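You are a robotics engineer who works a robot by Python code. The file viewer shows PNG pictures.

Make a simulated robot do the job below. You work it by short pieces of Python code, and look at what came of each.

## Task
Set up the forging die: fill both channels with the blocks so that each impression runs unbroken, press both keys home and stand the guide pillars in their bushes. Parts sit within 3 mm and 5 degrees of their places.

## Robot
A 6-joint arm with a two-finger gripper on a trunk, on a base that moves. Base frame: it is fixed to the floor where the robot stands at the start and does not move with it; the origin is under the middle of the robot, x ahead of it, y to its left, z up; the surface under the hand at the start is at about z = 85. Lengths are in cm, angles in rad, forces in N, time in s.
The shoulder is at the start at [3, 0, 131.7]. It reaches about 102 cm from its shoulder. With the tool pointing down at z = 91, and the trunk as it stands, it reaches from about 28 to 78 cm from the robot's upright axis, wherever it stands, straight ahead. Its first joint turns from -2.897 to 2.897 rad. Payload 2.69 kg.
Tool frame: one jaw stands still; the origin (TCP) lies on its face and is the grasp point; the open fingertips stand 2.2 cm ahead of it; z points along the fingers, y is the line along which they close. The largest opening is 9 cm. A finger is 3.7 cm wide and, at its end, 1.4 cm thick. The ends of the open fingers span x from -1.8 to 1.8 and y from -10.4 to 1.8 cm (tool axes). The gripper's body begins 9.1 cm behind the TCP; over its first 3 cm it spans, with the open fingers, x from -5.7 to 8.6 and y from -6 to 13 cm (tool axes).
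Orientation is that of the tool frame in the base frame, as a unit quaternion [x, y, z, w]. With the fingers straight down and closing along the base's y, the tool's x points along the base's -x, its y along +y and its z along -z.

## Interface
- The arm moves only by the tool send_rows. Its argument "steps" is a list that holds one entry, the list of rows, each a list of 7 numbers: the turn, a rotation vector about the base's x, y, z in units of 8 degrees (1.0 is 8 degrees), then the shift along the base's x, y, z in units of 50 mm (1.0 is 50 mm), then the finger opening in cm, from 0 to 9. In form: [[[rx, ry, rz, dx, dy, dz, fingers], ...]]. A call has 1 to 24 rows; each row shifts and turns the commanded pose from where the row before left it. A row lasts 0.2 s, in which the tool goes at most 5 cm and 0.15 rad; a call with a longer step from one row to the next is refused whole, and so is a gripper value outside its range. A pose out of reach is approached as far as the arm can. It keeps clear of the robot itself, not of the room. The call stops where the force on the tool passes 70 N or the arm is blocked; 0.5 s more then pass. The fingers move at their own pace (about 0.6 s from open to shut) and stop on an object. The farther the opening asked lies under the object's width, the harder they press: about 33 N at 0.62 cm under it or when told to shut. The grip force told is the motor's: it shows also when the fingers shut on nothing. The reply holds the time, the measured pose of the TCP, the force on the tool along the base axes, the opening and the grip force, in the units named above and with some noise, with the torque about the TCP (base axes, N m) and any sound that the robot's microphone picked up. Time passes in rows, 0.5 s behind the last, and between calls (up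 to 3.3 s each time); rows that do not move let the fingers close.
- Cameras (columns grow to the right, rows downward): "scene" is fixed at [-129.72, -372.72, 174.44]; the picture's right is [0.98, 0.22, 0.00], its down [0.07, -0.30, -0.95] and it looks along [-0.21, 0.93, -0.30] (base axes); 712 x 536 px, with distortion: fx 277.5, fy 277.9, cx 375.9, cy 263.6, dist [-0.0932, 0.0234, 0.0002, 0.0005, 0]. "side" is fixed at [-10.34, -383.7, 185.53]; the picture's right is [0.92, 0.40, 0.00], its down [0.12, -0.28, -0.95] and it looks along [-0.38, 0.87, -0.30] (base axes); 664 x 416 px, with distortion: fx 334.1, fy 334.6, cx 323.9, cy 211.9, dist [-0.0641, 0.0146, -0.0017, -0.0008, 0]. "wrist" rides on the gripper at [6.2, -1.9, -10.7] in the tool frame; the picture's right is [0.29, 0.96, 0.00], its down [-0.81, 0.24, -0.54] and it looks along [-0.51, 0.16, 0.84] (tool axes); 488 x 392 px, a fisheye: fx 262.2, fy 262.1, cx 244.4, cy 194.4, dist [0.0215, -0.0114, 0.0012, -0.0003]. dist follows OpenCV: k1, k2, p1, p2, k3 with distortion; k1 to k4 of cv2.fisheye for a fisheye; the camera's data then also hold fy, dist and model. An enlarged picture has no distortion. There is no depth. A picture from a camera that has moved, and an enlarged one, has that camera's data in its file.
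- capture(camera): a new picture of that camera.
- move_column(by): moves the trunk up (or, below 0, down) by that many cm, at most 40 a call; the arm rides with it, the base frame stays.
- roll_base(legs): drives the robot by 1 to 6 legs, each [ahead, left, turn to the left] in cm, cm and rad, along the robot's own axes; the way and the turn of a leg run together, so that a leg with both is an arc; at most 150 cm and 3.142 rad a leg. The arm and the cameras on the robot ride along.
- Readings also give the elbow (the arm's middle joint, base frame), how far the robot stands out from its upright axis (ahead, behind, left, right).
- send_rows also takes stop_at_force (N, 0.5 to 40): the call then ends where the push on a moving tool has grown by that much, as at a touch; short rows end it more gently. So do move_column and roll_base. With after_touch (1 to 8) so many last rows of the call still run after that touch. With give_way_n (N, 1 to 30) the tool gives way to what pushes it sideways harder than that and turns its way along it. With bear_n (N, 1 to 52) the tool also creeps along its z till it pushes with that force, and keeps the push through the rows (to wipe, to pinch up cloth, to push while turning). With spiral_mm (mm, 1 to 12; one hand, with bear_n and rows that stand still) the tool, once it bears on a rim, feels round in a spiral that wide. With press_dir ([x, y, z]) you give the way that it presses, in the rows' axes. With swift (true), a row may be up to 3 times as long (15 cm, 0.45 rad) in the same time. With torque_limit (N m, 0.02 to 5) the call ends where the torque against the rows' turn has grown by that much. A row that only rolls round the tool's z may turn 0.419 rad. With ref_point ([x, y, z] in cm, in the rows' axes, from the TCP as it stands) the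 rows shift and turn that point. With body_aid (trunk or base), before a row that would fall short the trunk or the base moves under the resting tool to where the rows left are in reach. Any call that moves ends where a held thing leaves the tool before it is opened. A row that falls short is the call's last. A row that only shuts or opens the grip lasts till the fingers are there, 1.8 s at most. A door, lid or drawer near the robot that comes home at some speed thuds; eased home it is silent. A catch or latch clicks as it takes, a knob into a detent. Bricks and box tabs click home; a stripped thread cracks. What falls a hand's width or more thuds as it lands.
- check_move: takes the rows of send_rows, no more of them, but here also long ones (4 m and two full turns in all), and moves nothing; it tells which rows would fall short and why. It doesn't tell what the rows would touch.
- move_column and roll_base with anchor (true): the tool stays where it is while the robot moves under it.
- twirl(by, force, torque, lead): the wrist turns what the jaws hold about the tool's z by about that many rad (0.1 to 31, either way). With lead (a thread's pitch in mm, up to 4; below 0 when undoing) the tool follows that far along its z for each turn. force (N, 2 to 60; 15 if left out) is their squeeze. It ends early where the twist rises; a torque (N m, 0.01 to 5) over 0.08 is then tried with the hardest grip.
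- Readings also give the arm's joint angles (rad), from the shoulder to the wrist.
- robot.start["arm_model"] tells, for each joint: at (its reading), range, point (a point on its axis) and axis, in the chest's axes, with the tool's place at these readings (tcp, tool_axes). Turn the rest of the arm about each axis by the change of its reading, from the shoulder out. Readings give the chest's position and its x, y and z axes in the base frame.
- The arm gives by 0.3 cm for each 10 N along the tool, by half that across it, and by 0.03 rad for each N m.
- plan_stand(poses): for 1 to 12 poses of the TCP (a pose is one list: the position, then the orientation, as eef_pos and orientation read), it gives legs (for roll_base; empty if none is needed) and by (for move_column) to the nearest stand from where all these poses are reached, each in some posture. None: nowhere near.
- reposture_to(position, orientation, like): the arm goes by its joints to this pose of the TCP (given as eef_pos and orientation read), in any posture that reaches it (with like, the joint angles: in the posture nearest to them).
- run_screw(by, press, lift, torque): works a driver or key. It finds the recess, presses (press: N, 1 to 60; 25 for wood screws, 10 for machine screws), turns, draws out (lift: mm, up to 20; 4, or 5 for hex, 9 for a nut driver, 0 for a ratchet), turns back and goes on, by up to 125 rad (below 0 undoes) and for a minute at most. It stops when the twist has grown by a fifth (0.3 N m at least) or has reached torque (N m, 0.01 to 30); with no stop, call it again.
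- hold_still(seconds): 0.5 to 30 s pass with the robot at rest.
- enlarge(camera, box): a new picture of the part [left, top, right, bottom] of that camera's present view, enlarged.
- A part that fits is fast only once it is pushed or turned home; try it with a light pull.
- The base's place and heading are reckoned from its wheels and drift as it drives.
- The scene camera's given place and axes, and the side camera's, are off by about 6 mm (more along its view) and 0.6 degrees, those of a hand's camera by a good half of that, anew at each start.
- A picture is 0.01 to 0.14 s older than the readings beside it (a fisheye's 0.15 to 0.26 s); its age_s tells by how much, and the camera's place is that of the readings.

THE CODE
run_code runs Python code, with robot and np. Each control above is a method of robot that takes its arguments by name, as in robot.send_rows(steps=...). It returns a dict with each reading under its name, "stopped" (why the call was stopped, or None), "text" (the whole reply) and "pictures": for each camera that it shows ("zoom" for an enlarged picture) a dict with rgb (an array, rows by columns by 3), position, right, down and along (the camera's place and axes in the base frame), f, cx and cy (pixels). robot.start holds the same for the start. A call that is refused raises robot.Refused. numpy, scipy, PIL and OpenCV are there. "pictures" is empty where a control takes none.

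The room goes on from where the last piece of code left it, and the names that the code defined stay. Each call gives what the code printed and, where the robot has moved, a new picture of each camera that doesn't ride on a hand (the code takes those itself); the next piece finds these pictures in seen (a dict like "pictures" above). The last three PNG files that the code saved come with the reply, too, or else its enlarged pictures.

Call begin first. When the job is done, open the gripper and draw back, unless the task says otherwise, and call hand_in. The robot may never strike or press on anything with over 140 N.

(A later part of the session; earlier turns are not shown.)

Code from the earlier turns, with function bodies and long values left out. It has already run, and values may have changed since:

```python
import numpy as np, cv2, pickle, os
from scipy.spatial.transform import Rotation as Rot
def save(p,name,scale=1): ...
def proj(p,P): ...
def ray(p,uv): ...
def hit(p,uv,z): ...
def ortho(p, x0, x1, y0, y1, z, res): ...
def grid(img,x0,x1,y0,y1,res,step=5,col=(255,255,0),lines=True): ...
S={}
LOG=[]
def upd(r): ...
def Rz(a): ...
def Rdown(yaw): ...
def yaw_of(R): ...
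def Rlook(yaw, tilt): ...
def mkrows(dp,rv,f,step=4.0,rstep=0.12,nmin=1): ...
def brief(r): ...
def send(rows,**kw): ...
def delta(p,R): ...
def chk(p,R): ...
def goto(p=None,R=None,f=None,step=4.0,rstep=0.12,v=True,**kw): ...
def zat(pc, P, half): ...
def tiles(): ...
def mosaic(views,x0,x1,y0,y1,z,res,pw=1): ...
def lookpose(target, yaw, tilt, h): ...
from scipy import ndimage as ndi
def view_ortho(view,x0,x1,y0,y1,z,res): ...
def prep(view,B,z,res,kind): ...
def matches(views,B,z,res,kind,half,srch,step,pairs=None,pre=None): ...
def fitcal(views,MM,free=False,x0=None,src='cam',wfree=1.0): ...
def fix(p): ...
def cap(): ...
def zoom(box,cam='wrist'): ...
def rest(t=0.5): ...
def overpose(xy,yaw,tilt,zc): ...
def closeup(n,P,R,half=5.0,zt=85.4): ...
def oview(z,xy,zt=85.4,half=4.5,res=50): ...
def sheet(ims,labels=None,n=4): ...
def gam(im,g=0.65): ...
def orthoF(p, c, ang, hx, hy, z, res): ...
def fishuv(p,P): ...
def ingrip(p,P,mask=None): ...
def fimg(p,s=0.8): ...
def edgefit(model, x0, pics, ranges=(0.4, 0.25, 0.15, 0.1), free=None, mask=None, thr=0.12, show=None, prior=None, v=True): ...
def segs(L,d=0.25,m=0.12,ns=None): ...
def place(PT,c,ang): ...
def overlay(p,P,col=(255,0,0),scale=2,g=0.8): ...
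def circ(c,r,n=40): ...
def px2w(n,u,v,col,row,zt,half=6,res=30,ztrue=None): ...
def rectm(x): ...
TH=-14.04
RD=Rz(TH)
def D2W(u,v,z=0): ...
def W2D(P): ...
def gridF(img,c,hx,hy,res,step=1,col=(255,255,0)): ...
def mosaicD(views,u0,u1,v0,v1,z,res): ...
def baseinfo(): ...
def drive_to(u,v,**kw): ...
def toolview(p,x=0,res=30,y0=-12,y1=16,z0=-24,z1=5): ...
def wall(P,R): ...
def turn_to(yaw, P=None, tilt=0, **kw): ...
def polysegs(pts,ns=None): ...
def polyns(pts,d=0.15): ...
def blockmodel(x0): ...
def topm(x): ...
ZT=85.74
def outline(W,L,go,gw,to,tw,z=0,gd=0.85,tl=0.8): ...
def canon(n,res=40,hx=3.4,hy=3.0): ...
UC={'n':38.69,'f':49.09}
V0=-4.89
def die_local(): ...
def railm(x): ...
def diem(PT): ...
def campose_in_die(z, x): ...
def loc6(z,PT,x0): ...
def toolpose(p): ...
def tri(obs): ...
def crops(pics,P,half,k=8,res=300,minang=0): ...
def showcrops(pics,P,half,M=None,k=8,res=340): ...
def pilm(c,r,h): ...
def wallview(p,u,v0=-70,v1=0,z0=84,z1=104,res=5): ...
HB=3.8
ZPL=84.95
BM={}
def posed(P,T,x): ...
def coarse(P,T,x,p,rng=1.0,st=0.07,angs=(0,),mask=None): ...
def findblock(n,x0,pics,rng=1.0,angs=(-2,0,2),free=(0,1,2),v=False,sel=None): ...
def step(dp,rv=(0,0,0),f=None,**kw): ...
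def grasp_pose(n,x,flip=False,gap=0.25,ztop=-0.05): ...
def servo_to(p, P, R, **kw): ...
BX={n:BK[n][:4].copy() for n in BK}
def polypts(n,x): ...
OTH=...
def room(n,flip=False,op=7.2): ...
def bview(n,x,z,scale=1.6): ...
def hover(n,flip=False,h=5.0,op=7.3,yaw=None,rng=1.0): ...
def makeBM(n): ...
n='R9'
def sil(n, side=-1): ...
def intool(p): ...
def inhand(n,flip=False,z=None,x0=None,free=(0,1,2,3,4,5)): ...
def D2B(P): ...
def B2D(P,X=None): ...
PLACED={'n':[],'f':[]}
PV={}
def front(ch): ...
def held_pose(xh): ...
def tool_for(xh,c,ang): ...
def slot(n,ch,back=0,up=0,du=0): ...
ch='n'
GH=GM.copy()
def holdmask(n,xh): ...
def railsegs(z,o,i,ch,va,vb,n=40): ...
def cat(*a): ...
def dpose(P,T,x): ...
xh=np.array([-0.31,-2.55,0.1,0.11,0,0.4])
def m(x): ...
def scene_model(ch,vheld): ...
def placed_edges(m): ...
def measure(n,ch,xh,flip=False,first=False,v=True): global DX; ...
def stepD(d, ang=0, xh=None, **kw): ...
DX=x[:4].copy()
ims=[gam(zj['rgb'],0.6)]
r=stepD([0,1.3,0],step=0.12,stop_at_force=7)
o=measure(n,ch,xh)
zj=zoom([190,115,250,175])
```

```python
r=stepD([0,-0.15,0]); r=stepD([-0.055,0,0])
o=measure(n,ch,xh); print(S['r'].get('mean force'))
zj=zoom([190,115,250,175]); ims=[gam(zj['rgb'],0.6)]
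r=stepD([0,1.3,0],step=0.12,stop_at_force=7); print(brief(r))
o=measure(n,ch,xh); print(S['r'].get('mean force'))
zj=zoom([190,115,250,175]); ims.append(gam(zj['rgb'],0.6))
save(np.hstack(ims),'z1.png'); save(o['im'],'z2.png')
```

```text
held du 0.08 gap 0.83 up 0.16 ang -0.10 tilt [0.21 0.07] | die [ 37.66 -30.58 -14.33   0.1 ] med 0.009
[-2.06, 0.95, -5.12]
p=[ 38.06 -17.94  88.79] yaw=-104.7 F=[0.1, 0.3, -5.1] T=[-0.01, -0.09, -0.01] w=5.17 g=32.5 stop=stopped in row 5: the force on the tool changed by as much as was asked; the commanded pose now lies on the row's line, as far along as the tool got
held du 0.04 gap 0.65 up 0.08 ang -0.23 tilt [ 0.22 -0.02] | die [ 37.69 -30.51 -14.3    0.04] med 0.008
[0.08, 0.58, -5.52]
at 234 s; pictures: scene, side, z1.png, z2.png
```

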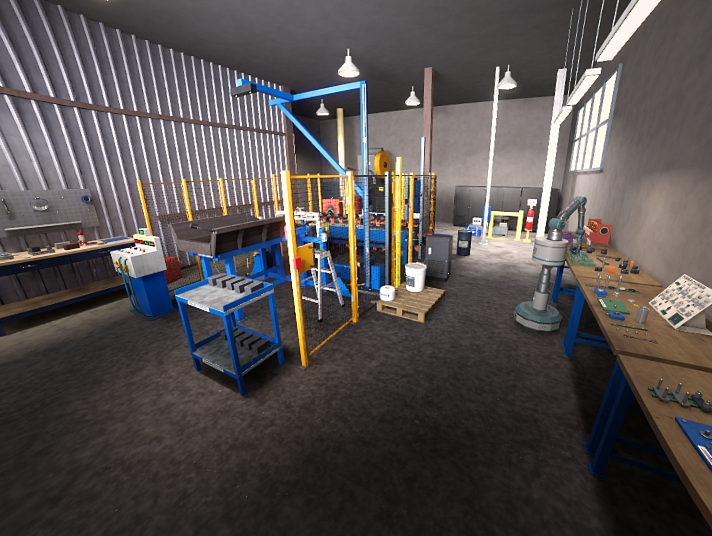

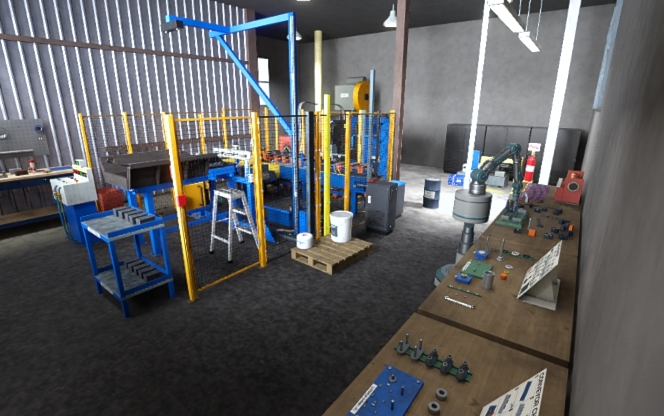

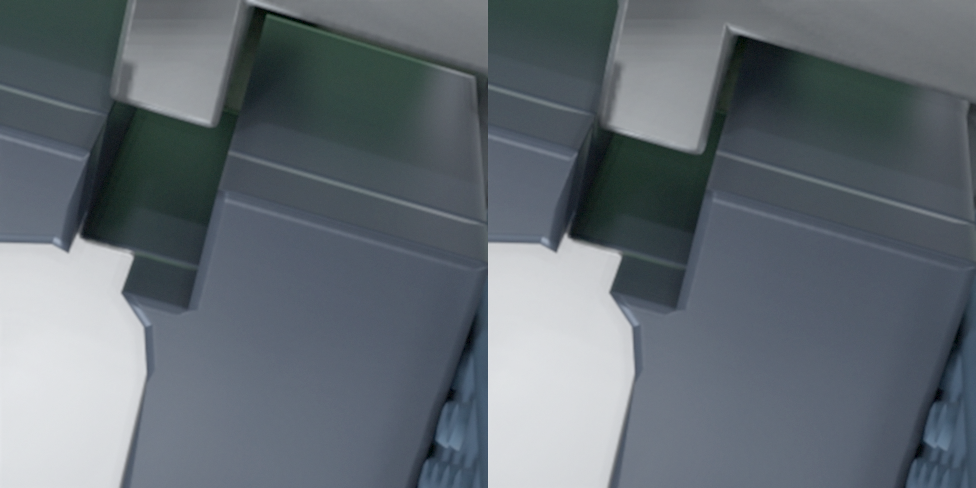

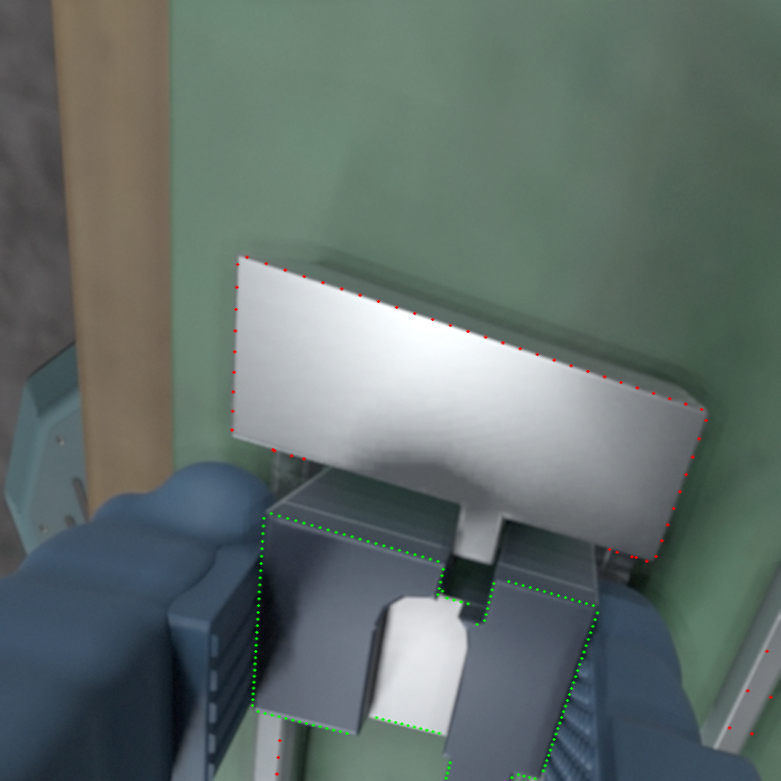

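```python
def FD(r=None):
    r=r or S['r']; return np.round(Rz(DX[2]).T@np.array(r.get('mean force',r['ft_force'])),1)
def TD(r=None):
    r=r or S['r']; return np.round(Rz(DX[2]).T@np.array(r['wrist_torque']),2)
for i in range(4):
    stepD([0,0.08,0]); o=measure(n,ch,xh); print('   F',FD(),'T',TD())
    if FD()[1]<-14: break
zj=zoom([190,115,250,175]); save(np.hstack([gam(zj['rgb'],0.6),cv2.resize(o['im'],(488,488))]),'z1.png',1.5)
```

```text
held du 0.05 gap 0.60 up 0.17 ang -0.20 tilt [ 0.14 -0.03] | die [ 37.66 -30.55 -14.3   -0.04] med 0.008
   F [-0.3  0.1 -5.6] T [ 0.01 -0.14  0.01]
held du 0.04 gap 0.53 up 0.15 ang -0.19 tilt [0.08 0.04] | die [ 37.67 -30.64 -14.33  -0.05] med 0.006
   F [ 0.1  0.1 -5.2] T [ 0.03 -0.14  0.  ]
held du 0.03 gap 0.46 up 0.16 ang -0.21 tilt [ 0.04 -0.05] | die [ 37.7  -30.48 -14.31  -0.03] med 0.007
   F [ 0.1  0.3 -5.5] T [-0.04 -0.14 -0.01]
held du 0.02 gap 0.40 up 0.16 ang -0.21 tilt [-0.02 -0.05] | die [ 37.83 -30.49 -14.28   0.06] med 0.008
   F [ 0.1 -0.1 -5.7] T [ 0.02 -0.11  0.02]
at 238 s; pictures: scene, side, z1.png
```

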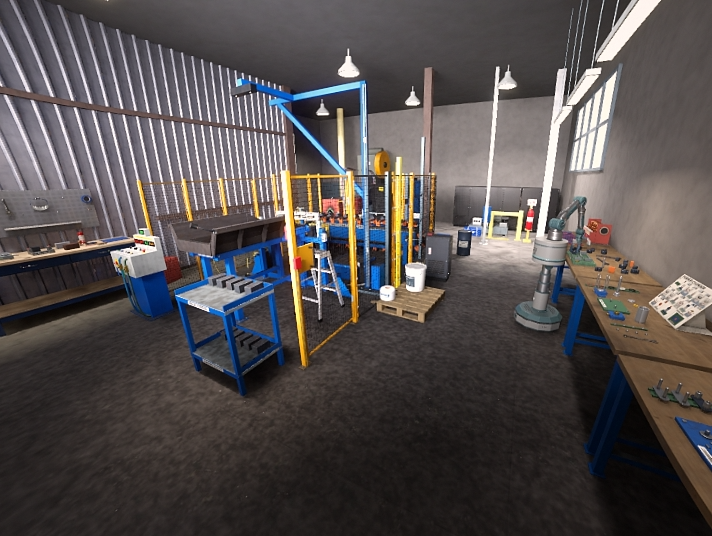

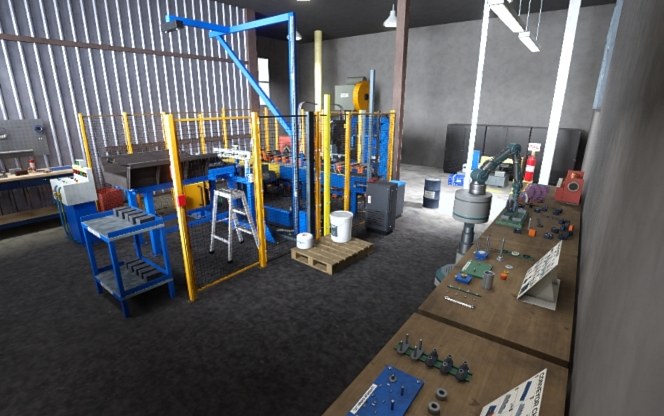

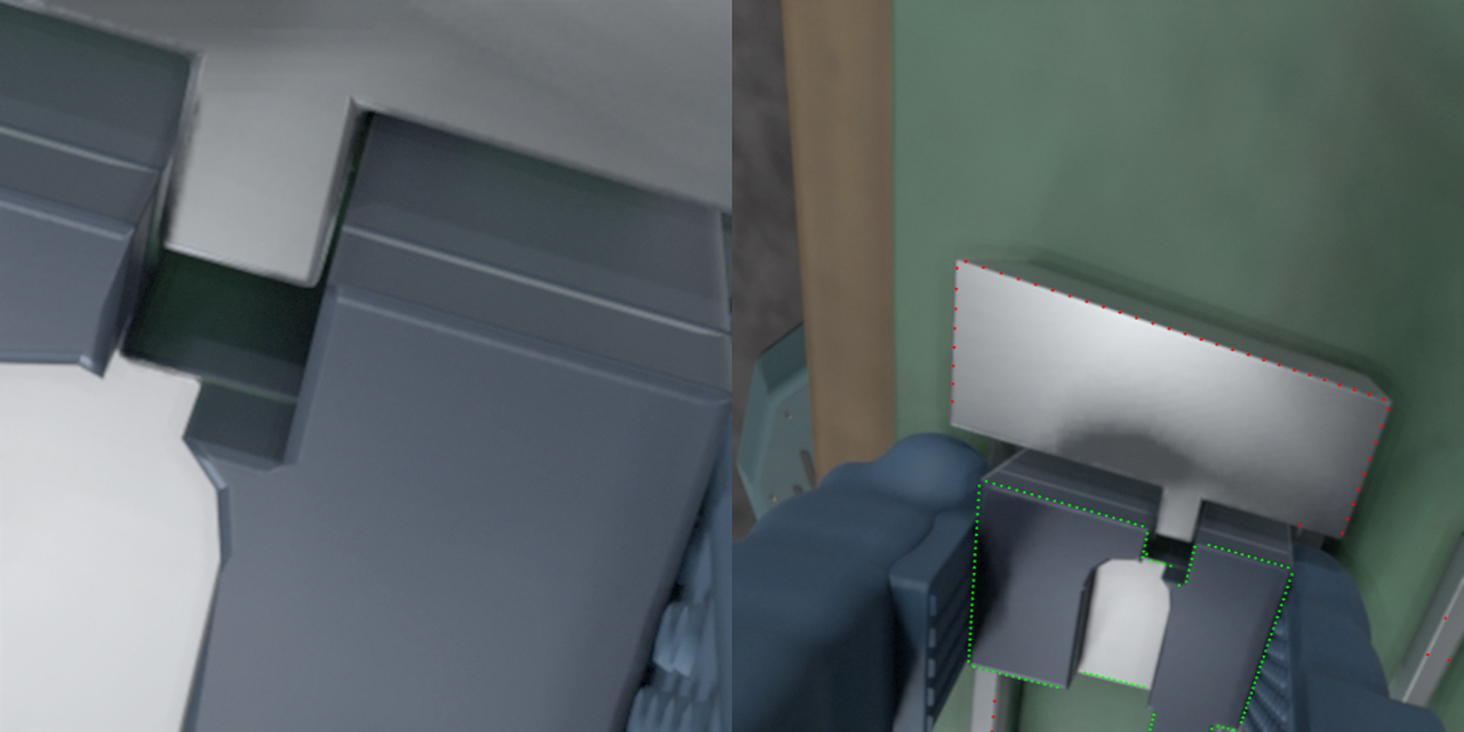

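```python
r=stepD([0,0.6,0],step=0.08,stop_at_force=8); print(brief(r))
o=measure(n,ch,xh); print('   F',FD(),'T',TD())
zj=zoom([190,115,250,175]); save(np.hstack([gam(zj['rgb'],0.6),cv2.resize(o['im'],(488,488))]),'z1.png',1.5)
```

```text
p=[ 38.24 -17.1   88.75] yaw=-104.5 F=[-2.5, -2.7, -5.7] T=[-0.05, -0.09, 0.03] w=5.17 g=33.0 stop=None
held du -0.01 gap -0.07 up 0.10 ang -0.17 tilt [0.13 0.12] | die [ 37.69 -30.62 -14.25   0.08] med 0.008
   F [-1.1 -2.8 -5.3] T [-0.01 -0.11  0.04]
at 240 s; pictures: scene, side, z1.png
```

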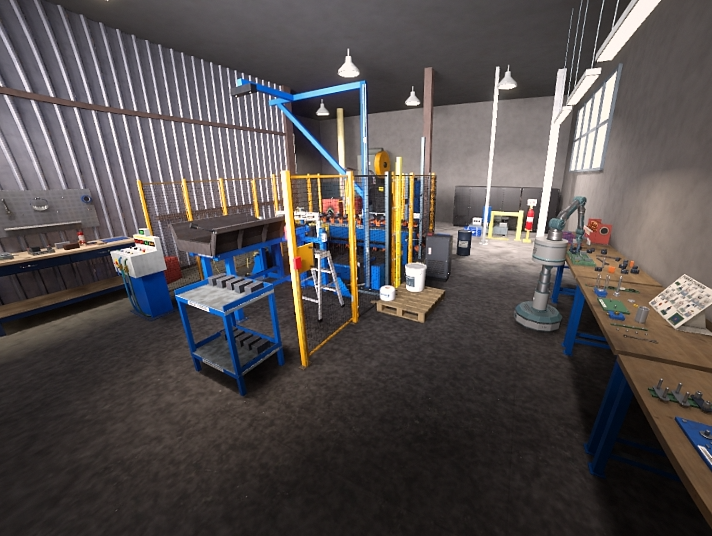

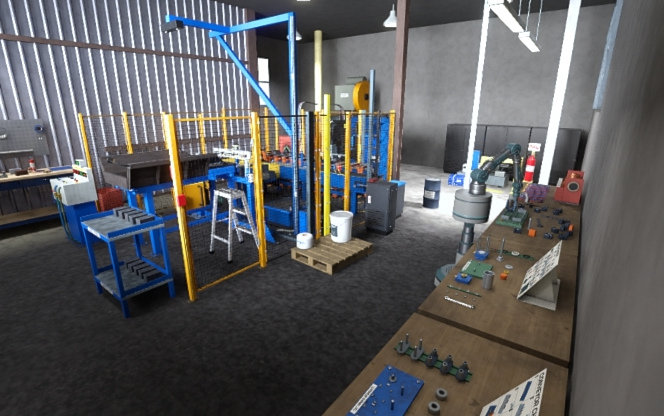

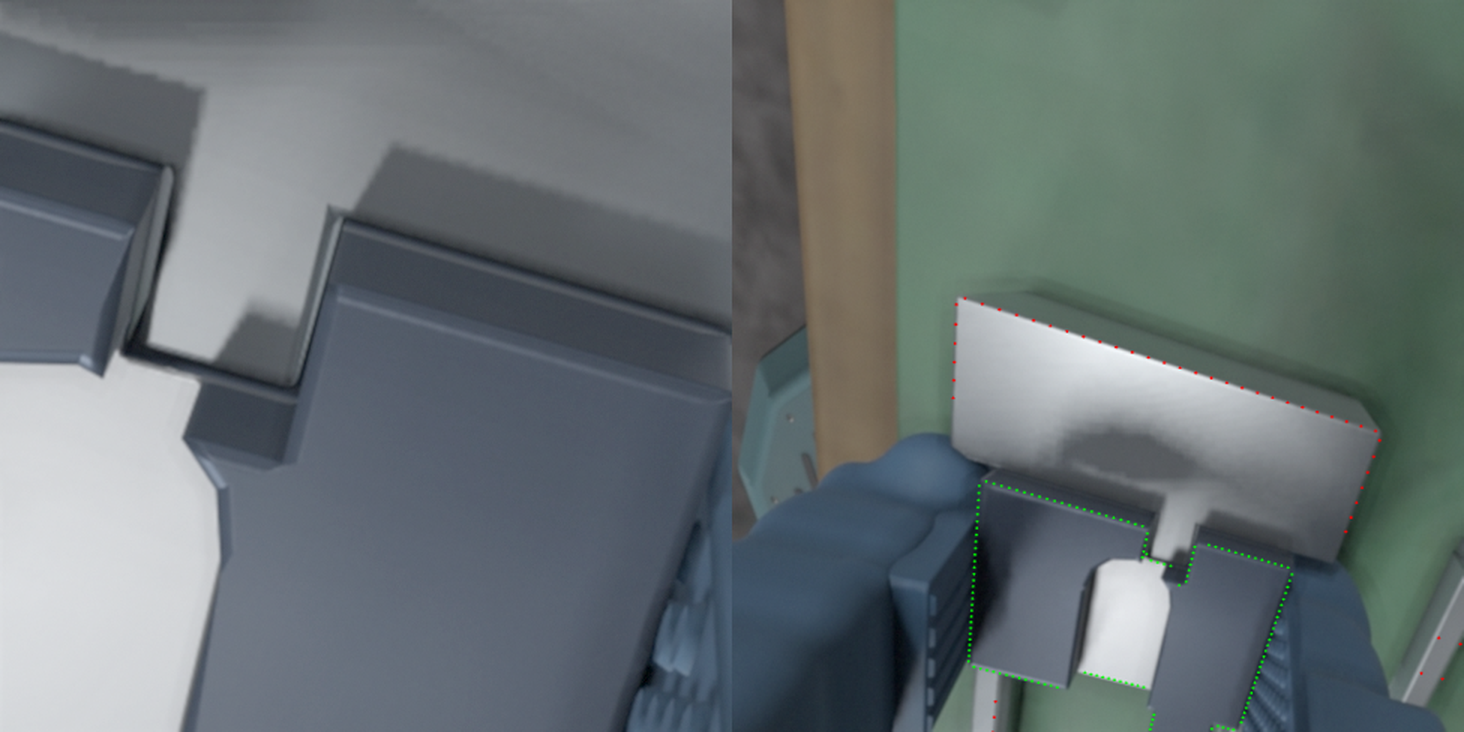

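```python
def survey_placed(n,ch,show=True):
    global DX
    rest(); pc=cap(); zs=[zoom([95,0,305,210]),zoom([110,185,255,330]),zoom([270,10,460,200]) if ch=='n' else zoom([0,0,150,150])]
    P,T=scene_model(ch,0)
    x=edgefit(lambda x:dpose(P,T,x),np.r_[DX,0,0],zs,ranges=(0.25,0.15,0.1,0.08),free=[0,1,2,3],mask=GH,v=False); DX=x[:4].copy()
    Pb,Tb=placed_edges(n); x0=np.r_[D2B([PV[n][0],PV[n][1],ZPL+HB])[:2],DX[2]-90+PV[n][2],ZPL+HB+DX[3]]
    xb=edgefit(lambda x:posed(Pb,Tb,x),x0,zs[:1],ranges=(0.2,0.12,0.08),free=[0,1,2],mask=False,v=False)
    d=B2D(xb[[0,1,3]]); a=xb[2]-(DX[2]-90)
    i=PLACED[ch].index(n); fr=V0 if i==0 else PV[PLACED[ch][i-1]][1]-BM[PLACED[ch][i-1]]['L']/2
    print(n,'sits: du %.2f v %.2f gap %.2f ang %.1f med %.3f'%(d[0]-UC[ch],d[1],fr-d[1]-BM[n]['L']/2,a,edgefit.med))
    PV[n]=np.array([d[0],d[1],a])
    return overlay(zs[0],posed(Pb,Tb,xb)[0],scale=1.6,g=0.7)
def release(n,ch,o,flip=False):
    r=stepD([0,0,-0.12]); r=rest(); print('set down F',FD())
    W=BM[n]['W']; sg=-1 if flip else 1
    r=step([0,0,0],f=W+0.9,nmin=3); print(brief(r))
    r=stepD([0.2*sg,0,0]); r=stepD([0,0,3.0],step=0.75); r=stepD([0,0,2.0],step=1.5); print(brief(r))
    PLACED[ch].append(n); PV[n]=np.array([o['c'][0],o['c'][1],0.0]); BX.pop(n,None)
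    return survey_placed(n,ch)
im=release(n,ch,o); save(im,'z1.png')
```

```text
set down F [-0.7 -4.3 -3.9]
p=[ 38.28 -17.22  88.66] yaw=-104.5 F=[0.2, 0.4, -0.1] T=[-0.03, -0.02, 0.02] w=6.08 g=0.0 stop=None
p=[ 38.54 -17.2   93.73] yaw=-104.5 F=[0.1, -1.3, 0.1] T=[-0.01, 0.01, -0.03] w=6.08 g=0.0 stop=None
R9 sits: du 0.01 v -6.69 gap 0.02 ang 0.0 med 0.005
at 245 s; pictures: scene, side, z1.png
```

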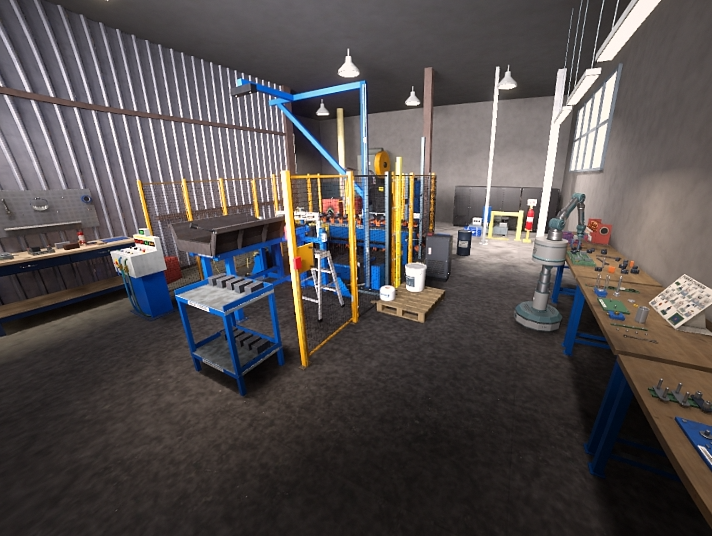

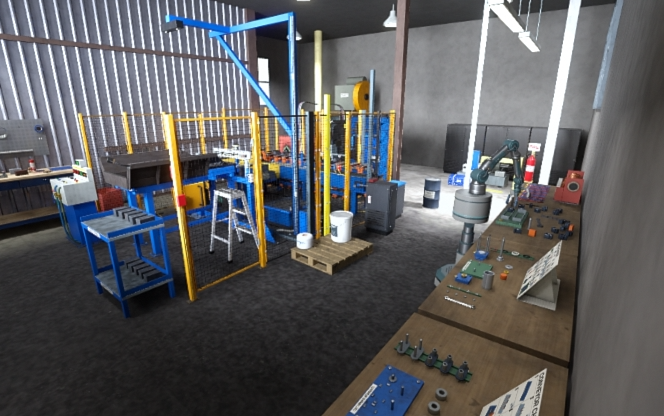

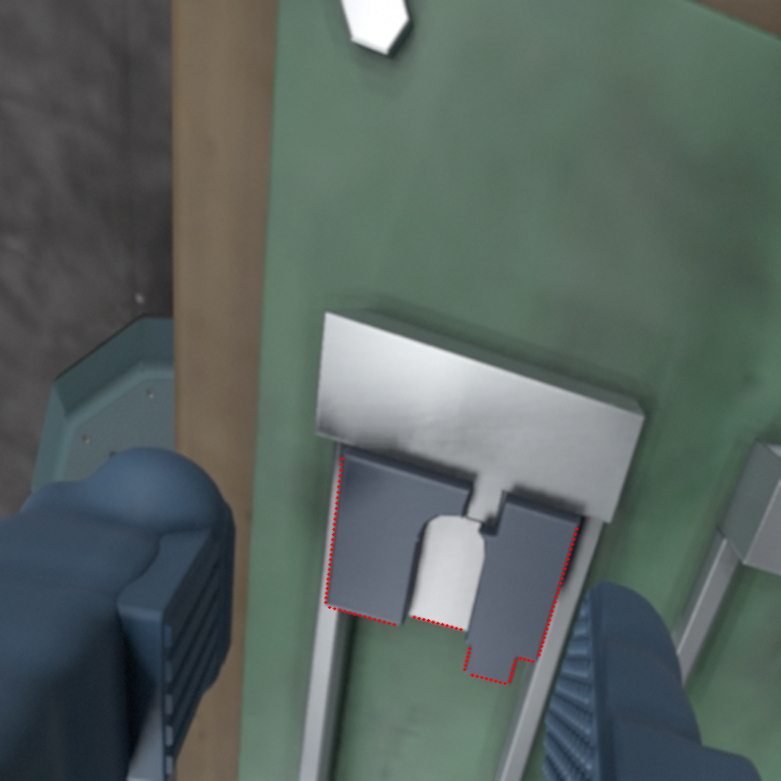

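```python
step([0,0,9],step=3)
turn_to(-14,D2B([62,-30,104]),0)
WV=[]
for v in (-30,-38,-46):
    P=D2B([84,v,101]); R=Rlook(-14,-35); c=chk(P,R); print(c['text'],wall(P,R))
    goto(P,R,step=3); rest(); pc=cap(); WV.append((pc,zoom([70,10,420,200])))
def wv(p,u,v0=-56,v1=-20,z0=86,z1=104,res=6):
    V=v0+(np.arange(int((v1-v0)*res))+.5)/res; Z=z1-(np.arange(int((z1-z0)*res))+.5)/res
    ZZ,VV=np.meshgrid(Z,V,indexing='ij'); P=(np.stack([np.full_like(VV,u),VV,ZZ],-1)-[44,-20,0])@Rz(DX[2]).T+[DX[0],DX[1],0]
    uv=proj(p,P).astype(np.float32); g=cv2.remap(np.asarray(p['rgb']).astype(np.float32).mean(-1),uv[...,0],uv[...,1],cv2.INTER_LINEAR,borderValue=0)
    m=(uv[...,0]>2)&(uv[...,0]<485)&(uv[...,1]>2)&(uv[...,1]<p['rgb'].shape[0]-3)&~ingrip(p,P,cv2.dilate(GH,np.ones((21,21),np.uint8)))
    g=np.log(g+1); mm=m.astype(np.float32)
    bl=lambda s: cv2.GaussianBlur(g*mm,(0,0),s)/np.maximum(cv2.GaussianBlur(mm,(0,0),s),1e-3)
    return (bl(1.5)-bl(8))*mm,ndi.binary_erosion(m,iterations=4)
for u in np.arange(98,108,0.75):
    A=[wv(w[0],u) for w in WV]; s=[]
    for i,j in ((0,1),(1,2),(0,2)):
        m=A[i][1]&A[j][1]; a=A[i][0]-A[i][0].sum(1,keepdims=True)/np.maximum(A[i][1].sum(1,keepdims=True),1); b=A[j][0]-A[j][0].sum(1,keepdims=True)/np.maximum(A[j][1].sum(1,keepdims=True),1)
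        s.append(np.corrcoef(a[m],b[m])[0,1] if m.sum()>50 else 0)
    print(u,np.round(s,2))
save(np.hstack([w[0]['rgb'] for w in WV]),'w.png')
save(np.vstack([np.clip(128+wv(w[0],101)[0]*3000,0,255) for w in WV]),'z1.png',2)
```

```text
p=[ 52.71 -44.74 104.  ] yaw=-14.0 F=[-0.1, 0.1, -0.1] T=[-0.01, 0.02, -0.02] w=6.08 g=0.0 stop=None
every row is in reach 86.61216947154382
p=[ 73.88 -50.14 101.04] yaw=-10.9 F=[0.5, 0.4, 0.6] T=[-0.01, 0.0, -0.02] w=6.08 g=0.1 stop=None
every row is in reach 86.55803691783001
p=[ 71.93 -57.97 100.96] yaw=-10.8 F=[-0.1, -0.2, 0.3] T=[0.01, 0.02, 0.01] w=6.08 g=0.0 stop=None
every row is in reach 86.50390436411618
p=[ 70.03 -65.64 100.71] yaw=-11.2 F=[1.0, -0.6, -0.3] T=[0.0, 0.02, 0.03] w=6.08 g=0.0 stop=None
98.0 [ 0.    0.08 -0.04]
98.75 [ 0.64 -0.    0.19]
99.5 [ 0.57 -0.01  0.46]
100.25 [0.61 0.05 0.75]
101.0 [0.52 0.1  0.9 ]
101.75 [0.57 0.12 0.89]
102.5 [0.58 0.12 0.76]
103.25 [0.51 0.07 0.54]
104.0 [0.41 0.15 0.26]
104.75 [ 0.31  0.16 -0.18]
105.5 [ 0.21  0.18 -0.43]
106.25 [ 0.06  0.16 -0.49]
107.0 [-0.1   0.11  0.  ]
107.75 [-0.17  0.05  0.  ]
at 257 s; pictures: scene, side, w.png, z1.png
```

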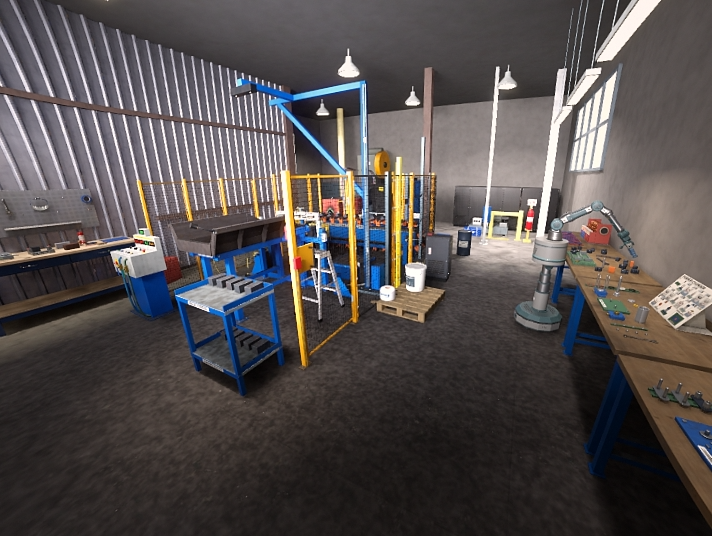

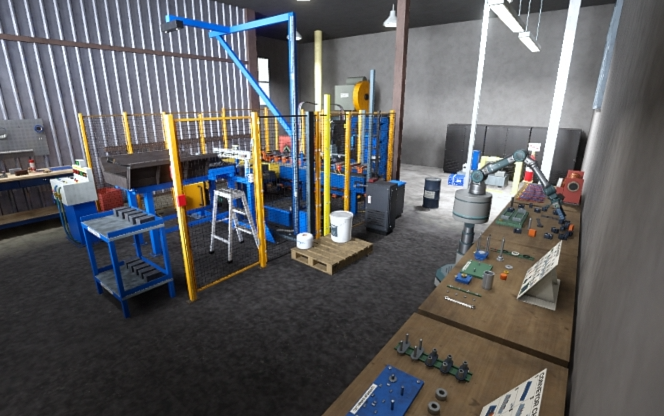

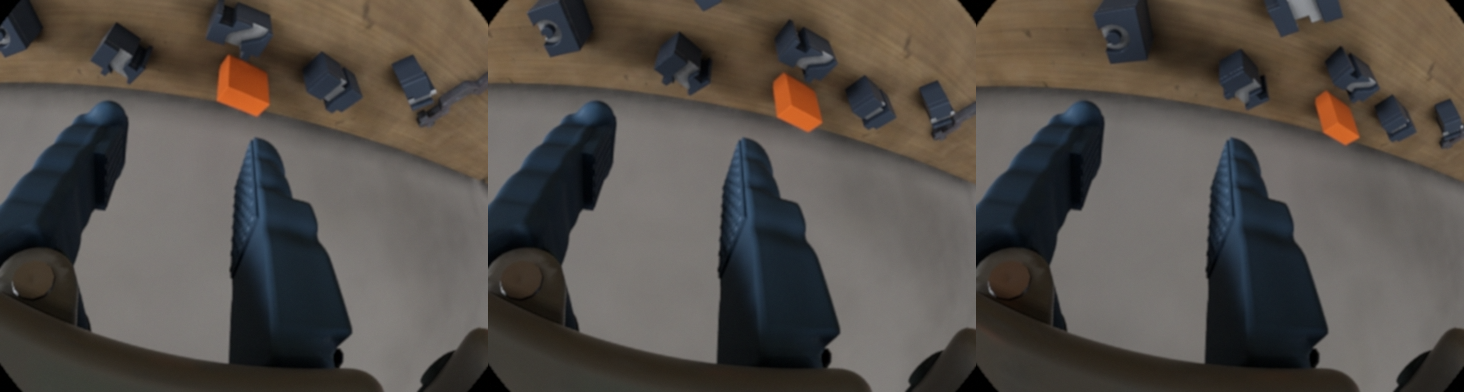

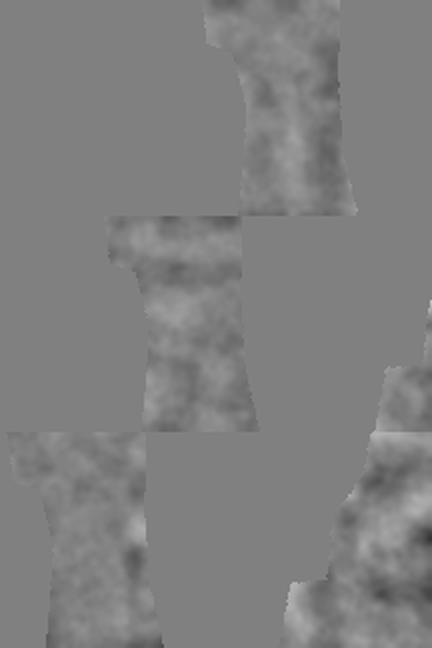

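```python
for u in np.arange(98,106,0.5):
    A=[wv(w[0],u,v0=-28,v1=8,z0=86,z1=112,res=5) for w in WV]; s=[]
    for i,j in ((0,1),(1,2),(0,2)):
        m=A[i][1]&A[j][1]
        s.append(np.corrcoef(A[i][0][m],A[j][0][m])[0,1] if m.sum()>50 else 0)
    print(u,np.round(s,2))
save(np.hstack([np.clip(128+wv(w[0],101.3,v0=-28,v1=8,z0=86,z1=112,res=5)[0]*3000,0,255) for w in WV]),'z1.png',2)
```

```text
98.0 [0.7  0.78 0.54]
98.5 [0.67 0.76 0.52]
99.0 [0.65 0.74 0.52]
99.5 [0.63 0.72 0.53]
100.0 [0.63 0.7  0.56]
100.5 [0.64 0.69 0.59]
101.0 [0.66 0.67 0.61]
101.5 [0.66 0.65 0.6 ]
102.0 [0.66 0.62 0.56]
102.5 [0.66 0.6  0.5 ]
103.0 [0.65 0.57 0.44]
103.5 [0.64 0.54 0.37]
104.0 [0.62 0.5  0.3 ]
104.5 [0.59 0.47 0.24]
105.0 [0.56 0.44 0.19]
105.5 [0.53 0.41 0.16]
at 257 s; pictures: z1.png
```

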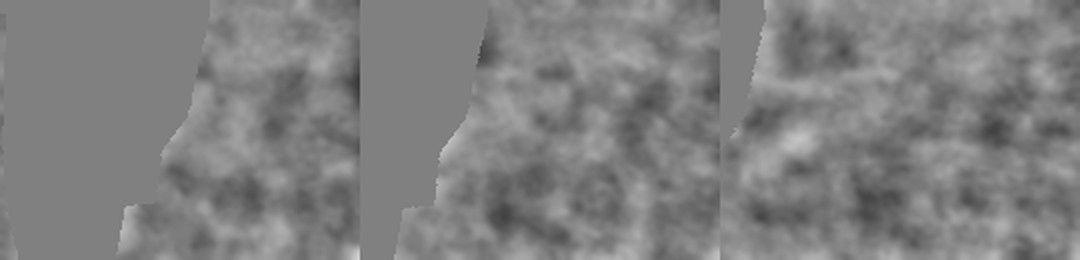

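```python
DX0=np.r_[D2W(44,-20)[:2],TH,0]; DX1=np.array([37.68,-30.53,-14.35,0])
BD={}
for m,x in BX.items():
    X=DX0 if m[0]=='L' else DX1; d=B2D(x[[0,1,3]],X); BD[m]=np.array([d[0],d[1],x[2]-X[2]])
OD={k:np.array([B2D(q,DX1 if k[0]=='K' else DX0) for q in Q]) for k,Q in OTH.items()}
def syncBX():
    for m in list(BX):
        p=D2B([BD[m][0],BD[m][1],0]); BX[m]=np.array([p[0],p[1],BD[m][2]+DX[2],ZT])
    for k in list(OTH): OTH[k]=np.array([D2B(q) for q in OD[k]])
def setBX(n,x):
    BX[n]=np.array(x[:4],float); d=B2D(BX[n][[0,1,3]]); BD[n]=np.array([d[0],d[1],x[2]-DX[2]]); BX[n][3]=ZT
def drive_to(u,v,**kw):
    b=baseinfo(); d=Rz(-np.degrees(b[2]))@(D2B([u,v,0])-np.array([b[0],b[1],0]))
    r=upd(robot.roll_base(legs=[[float(d[0]),float(d[1]),0.0]],**kw)); LOG.append(r['text'])
    print('base',np.round(B2D([*baseinfo()[:2],0])[:2],1),brief(r)); return r
GPTS=np.array([(x,y,z) for x,y in((9,-3.9),(9,1),(4,-6),(-5.7,-6),(-5.7,3),(4,3)) for z in(-9,-15)]+[(x,13.3,z) for x in(-4,4) for z in(-7.5,-18)]+[(x,y,z) for x in(-1.9,1.9) for y,z in((-9.6,0.5),(1.8,2.2))]+[(x,y,-26) for x in(-6,6) for y in(-6,6)],float)
def wall(P,R): return max(B2D(q)[0] for q in GPTS@R.T+P)
def grasp_pose(n,x,flip=False,gap=0.25,ztop=-0.05,tilt=0):
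    b=BM[n]; R0=Rdown(x[2]+(180 if flip else 0)); off=(2.05-b['L']/2)*(-1 if flip else 1)
    if tilt: off=0; ztop=-0.45
    return np.array([x[0],x[1],x[3]])-R0@np.array([off,-(b['W']/2+gap),ztop]),R0@Rot.from_euler('y',tilt,degrees=True).as_matrix()
syncBX()
n='R4'; P,R=grasp_pose(n,BX[n],True,tilt=13); print(P,yaw_of(R),wall(P,R))
goto(D2B([66,-40,104]),Rdown(-14),step=3)
drive_to(10.5,-41)
turn_to(131,D2B([72,-40,103]),0)
print(chk(P+[0,0,5],R)['text'],chk(P,R)['text'])
```

```text
[ 76.26577449 -64.50513166  85.29      ] 130.96166925859094 97.58189125710527
p=[ 54.04 -55.36 103.84] yaw=-14.0 F=[0.6, -0.1, 0.2] T=[0.01, -0.05, -0.02] w=6.08 g=0.1 stop=None
base [ 10.7 -41.4] p=[ 56.7  -57.2  103.82] yaw=-14.0 F=[-0.3, 0.0, -0.3] T=[0.02, -0.04, 0.01] w=6.08 g=0.1 stop=None
p=[ 59.88 -56.99 102.82] yaw=131.2 F=[-0.1, -0.7, -1.6] T=[-0.01, 0.01, 0.02] w=6.08 g=0.1 stop=None
every row is in reach every row is in reach
at 266 s; pictures: scene, side
```

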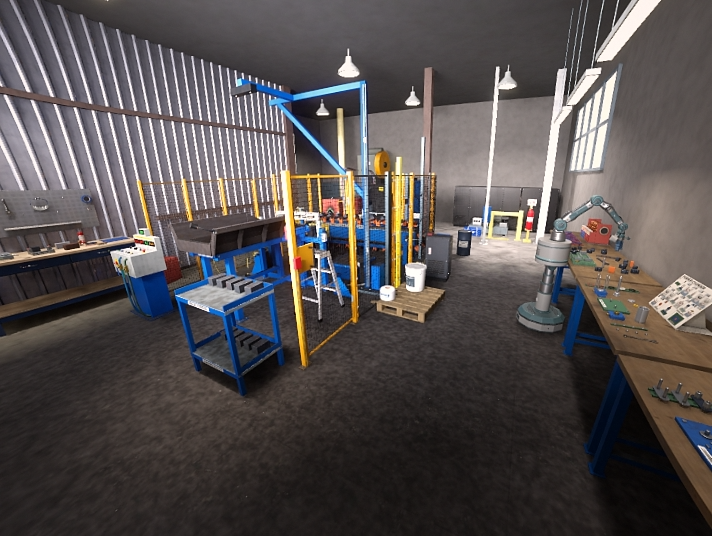

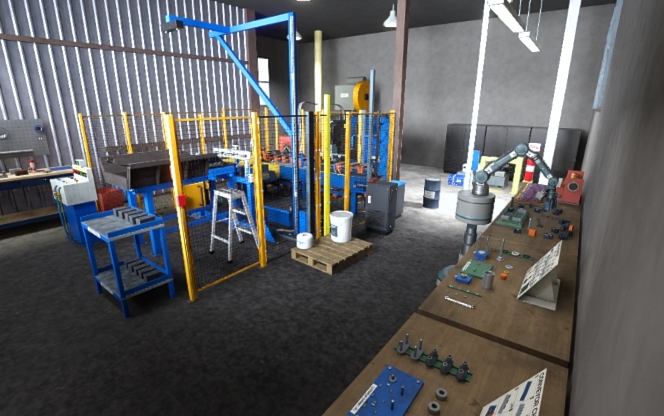

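```python
def locate(n,flip=False,rng=1.0,angs=(-2,0,2)):
    rest(); pc=cap(); z=zat(pc,BX[n][[0,1,3]],5.0)
    P,T=sil(n,1 if flip else -1)
    x,s=coarse(*cat((BM[n]['P'],BM[n]['T']),(P,T)),BX[n],z,rng,angs=angs)
    # bottom edges only count if the camera sees that face
    q=Rz(x[2]).T@(z['position']-x[[0,1,3]])
    if abs(q[0])<BM[n]['L']/2+1.5: P,T=BM[n]['P'],BM[n]['T']
    x=edgefit(lambda x:posed(P,T,x),x,[z],ranges=(0.15,0.1,0.07),free=[0,1,2,3],mask=False,v=False)
    print(n,'found: score %.2f med %.3f n %d/%d moved'%(s,edgefit.med,edgefit.n,len(P)),np.round(x-BX[n],2))
    ok=edgefit.med<0.015 and edgefit.n>0.7*len(P) and abs(x[3]-ZT)<0.5
    return x,z,ok,overlay(z,posed(P,T,x)[0],scale=1.3,g=0.7)
goto(P+[0,0,10]-2.5*RD[:,0],R,f=6.4,step=2.5)
goto(P+[0,0,5],R,step=1,stop_at_force=6)
x,z,ok,im=locate(n,True); print(ok)
save(im,'z1.png'); save(cap(),'w.png',1.5)
```

```text
p=[ 73.7  -64.02  95.12] yaw=130.7 F=[0.1, -0.7, -0.5] T=[0.0, 0.0, 0.0] w=6.37 g=0.1 stop=None
p=[ 76.23 -64.4   90.34] yaw=130.7 F=[0.3, 0.2, -0.5] T=[0.0, -0.04, 0.03] w=6.37 g=0.1 stop=None
R4 found: score 0.63 med 0.006 n 124/134 moved [ 0.14  0.17 -0.77  0.16]
True
at 271 s; pictures: scene, side, z1.png, w.png
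```

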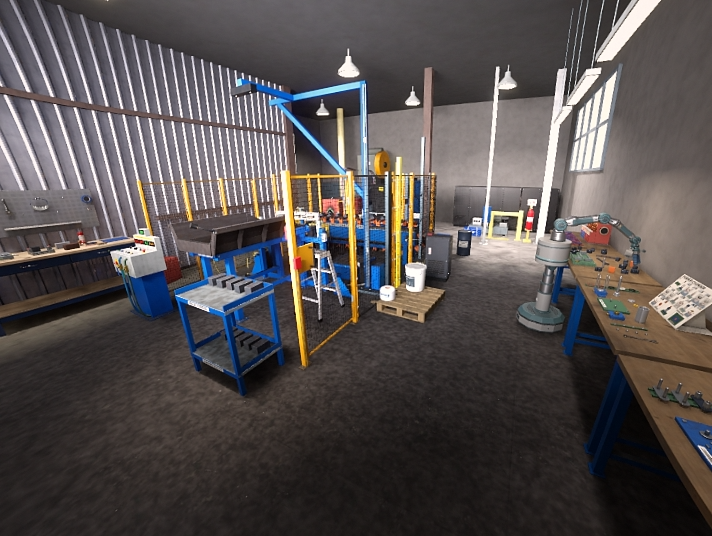

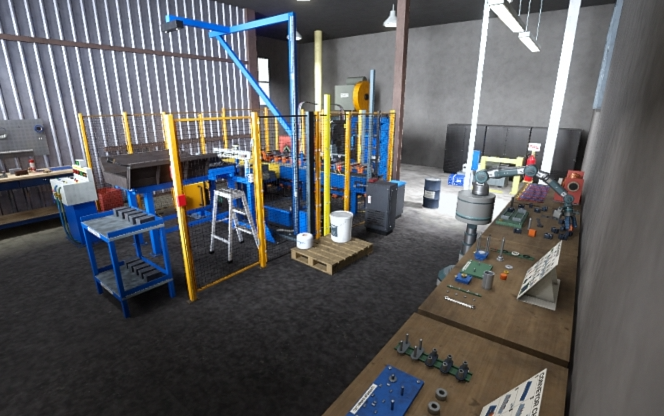

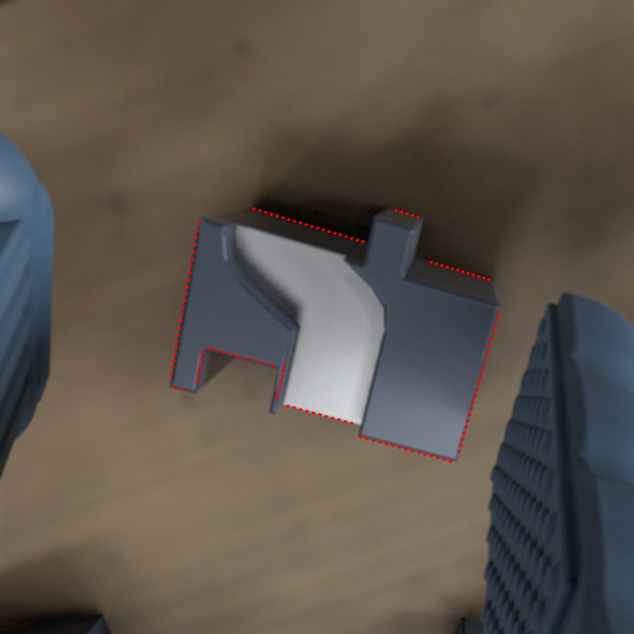

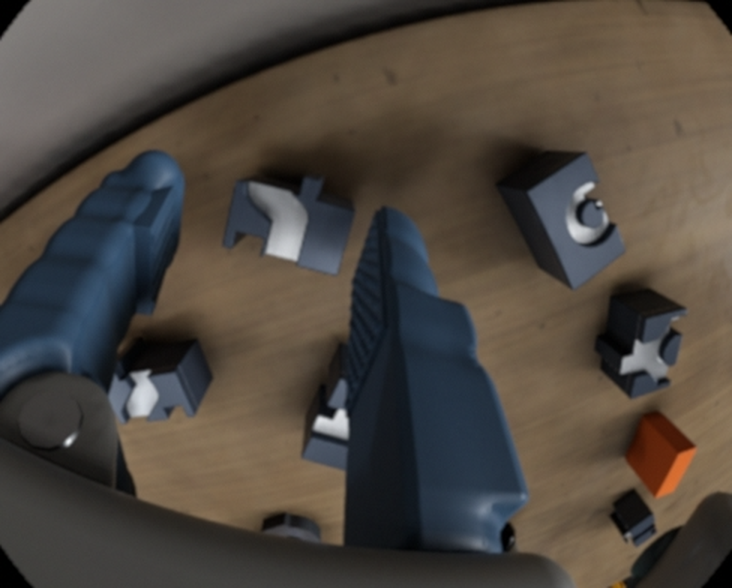

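```python
def descend_grip(n,x,z,flip=False,tilt=0,op=None):
    xx=x.copy(); xx[3]=ZT; W=BM[n]['W']
    P,R=grasp_pose(n,xx,flip,tilt=tilt)
    r,dp,rv=servo_to(z,P+[0,0,2.8],R,step=1.2)
    if r['stopped']: print(r['text']); return False
    r=step([0,0,-2.8],step=0.5,stop_at_force=6); print(brief(r))
    if r['stopped']: return False
    r=step([0,0,0],f=W+0.15,nmin=2); r=step([0,0,0],f=W-1.2,nmin=4); print(brief(r))
    return abs(r['width']-W)<0.25 and r['grip_force']>25
ok=descend_grip(n,x,z,True,13); print(ok)
if ok:
    zpick=S['p'][2]
    r=step([0,0,1.0],step=0.5); r=step([0,0,6.0],step=1.5); r=rest(); print(brief(r))
    zz=zoom([95,85,275,245]); save(gam(zz['rgb']),'z1.png',1.4)
```

```text
p=[ 76.39 -64.32  85.13] yaw=130.7 F=[0.3, 0.5, 0.2] T=[-0.02, 0.01, 0.02] w=6.37 g=0.0 stop=None
p=[ 76.44 -64.3   85.12] yaw=130.6 F=[0.7, 1.5, 1.7] T=[0.01, 0.02, 0.02] w=5.23 g=33.5 stop=None
True
p=[ 76.28 -64.35  92.17] yaw=130.6 F=[-0.2, -0.1, -3.9] T=[-0.07, 0.11, -0.01] w=5.23 g=33.1 stop=None
at 278 s; pictures: scene, side, z1.png
```

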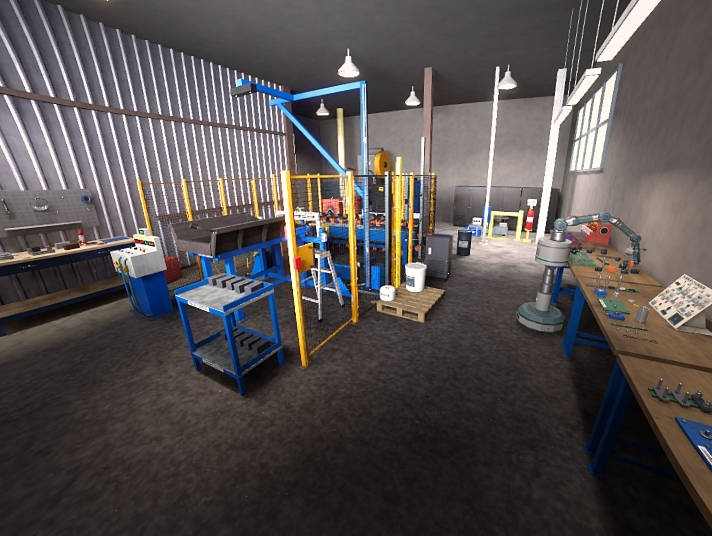

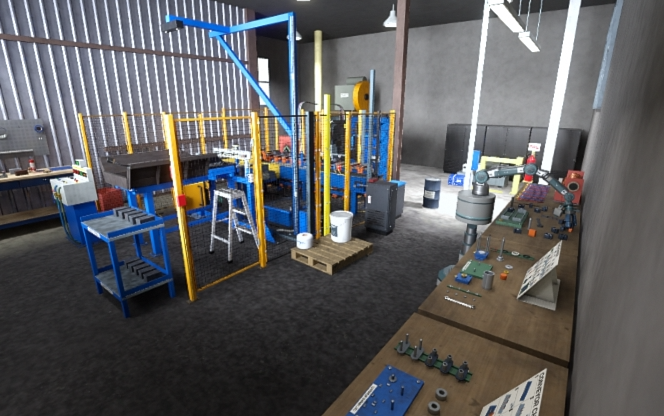

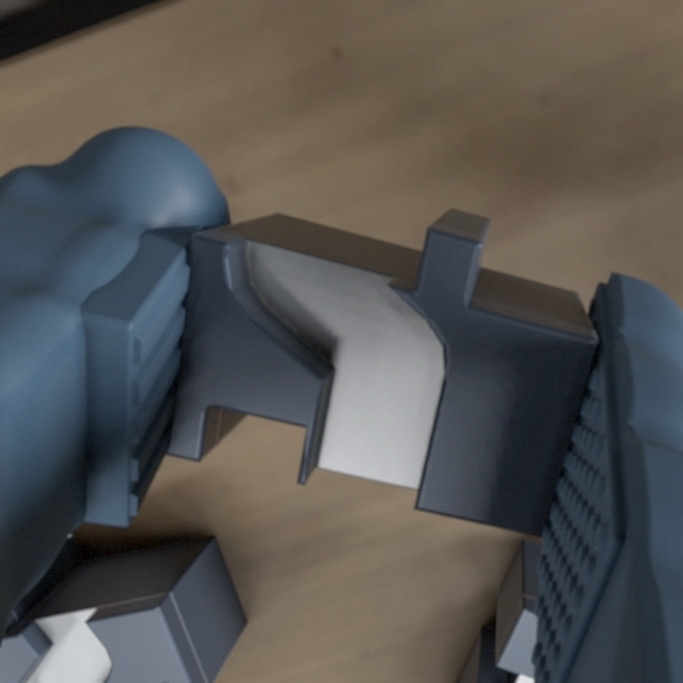

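```python
c=D2B([77.5,-20,0]); xs=np.array([c[0],c[1],-45.0,ZT])
old_x=BX[n].copy(); BX[n]=xs.copy(); print(room(n,True,6.4),room(n,False,6.4))
P,R=grasp_pose(n,xs,True,gap=0,tilt=13)
goto(S['p']+[0,0,3]-2*RD[:,0],step=2)
goto(P+[0,0,9],R,step=2.5)
pc=cap(); save(pc,'w.png',1.5)
goto([P[0],P[1],zpick+0.8],R,step=1.2,stop_at_force=4)
r=step([0,0,-1.3],step=0.12,stop_at_force=3.5); print(brief(r)); rest(); print(FD())
if r['stopped'] and abs(S['p'][2]-zpick)<0.4:
    step([0,0,-0.06]); r=step([0,0,0],f=6.2,nmin=3); step(S['R'][:,1]*0.2); r=step([0,0,5],step=1); print(brief(r))
    x,z,ok,im=locate(n,True); setBX(n,x); save(im,'z1.png')
```

```text
('wall 86.3', []) ('wall 89.6', [])
p=[ 74.47 -63.88  95.17] yaw=130.6 F=[-0.3, 1.1, -4.0] T=[-0.05, 0.08, 0.03] w=5.23 g=32.9 stop=None
p=[ 68.2  -40.74  94.26] yaw=134.9 F=[-0.2, -0.6, -3.9] T=[-0.06, 0.09, -0.01] w=5.23 g=32.9 stop=None
p=[ 68.17 -40.82  85.94] yaw=134.9 F=[-0.8, 0.2, -5.1] T=[-0.09, 0.1, -0.03] w=5.23 g=33.2 stop=None
p=[ 68.24 -40.82  85.22] yaw=134.9 F=[-0.8, -0.5, -4.6] T=[-0.09, 0.11, -0.04] w=5.23 g=33.2 stop=stopped in row 10: the force on the tool changed by as much as was asked; the commanded pose now lies on the row's line, as far along as the tool got
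[ 0.3  0.1 -4. ]
p=[ 67.97 -41.    90.06] yaw=134.9 F=[-0.1, -0.9, 0.5] T=[-0.02, 0.0, 0.0] w=6.16 g=0.1 stop=None
R4 found: score 0.67 med 0.005 n 109/134 moved [-0.08  0.04  0.34 -0.04]
at 293 s; pictures: scene, side, w.png, z1.png
```

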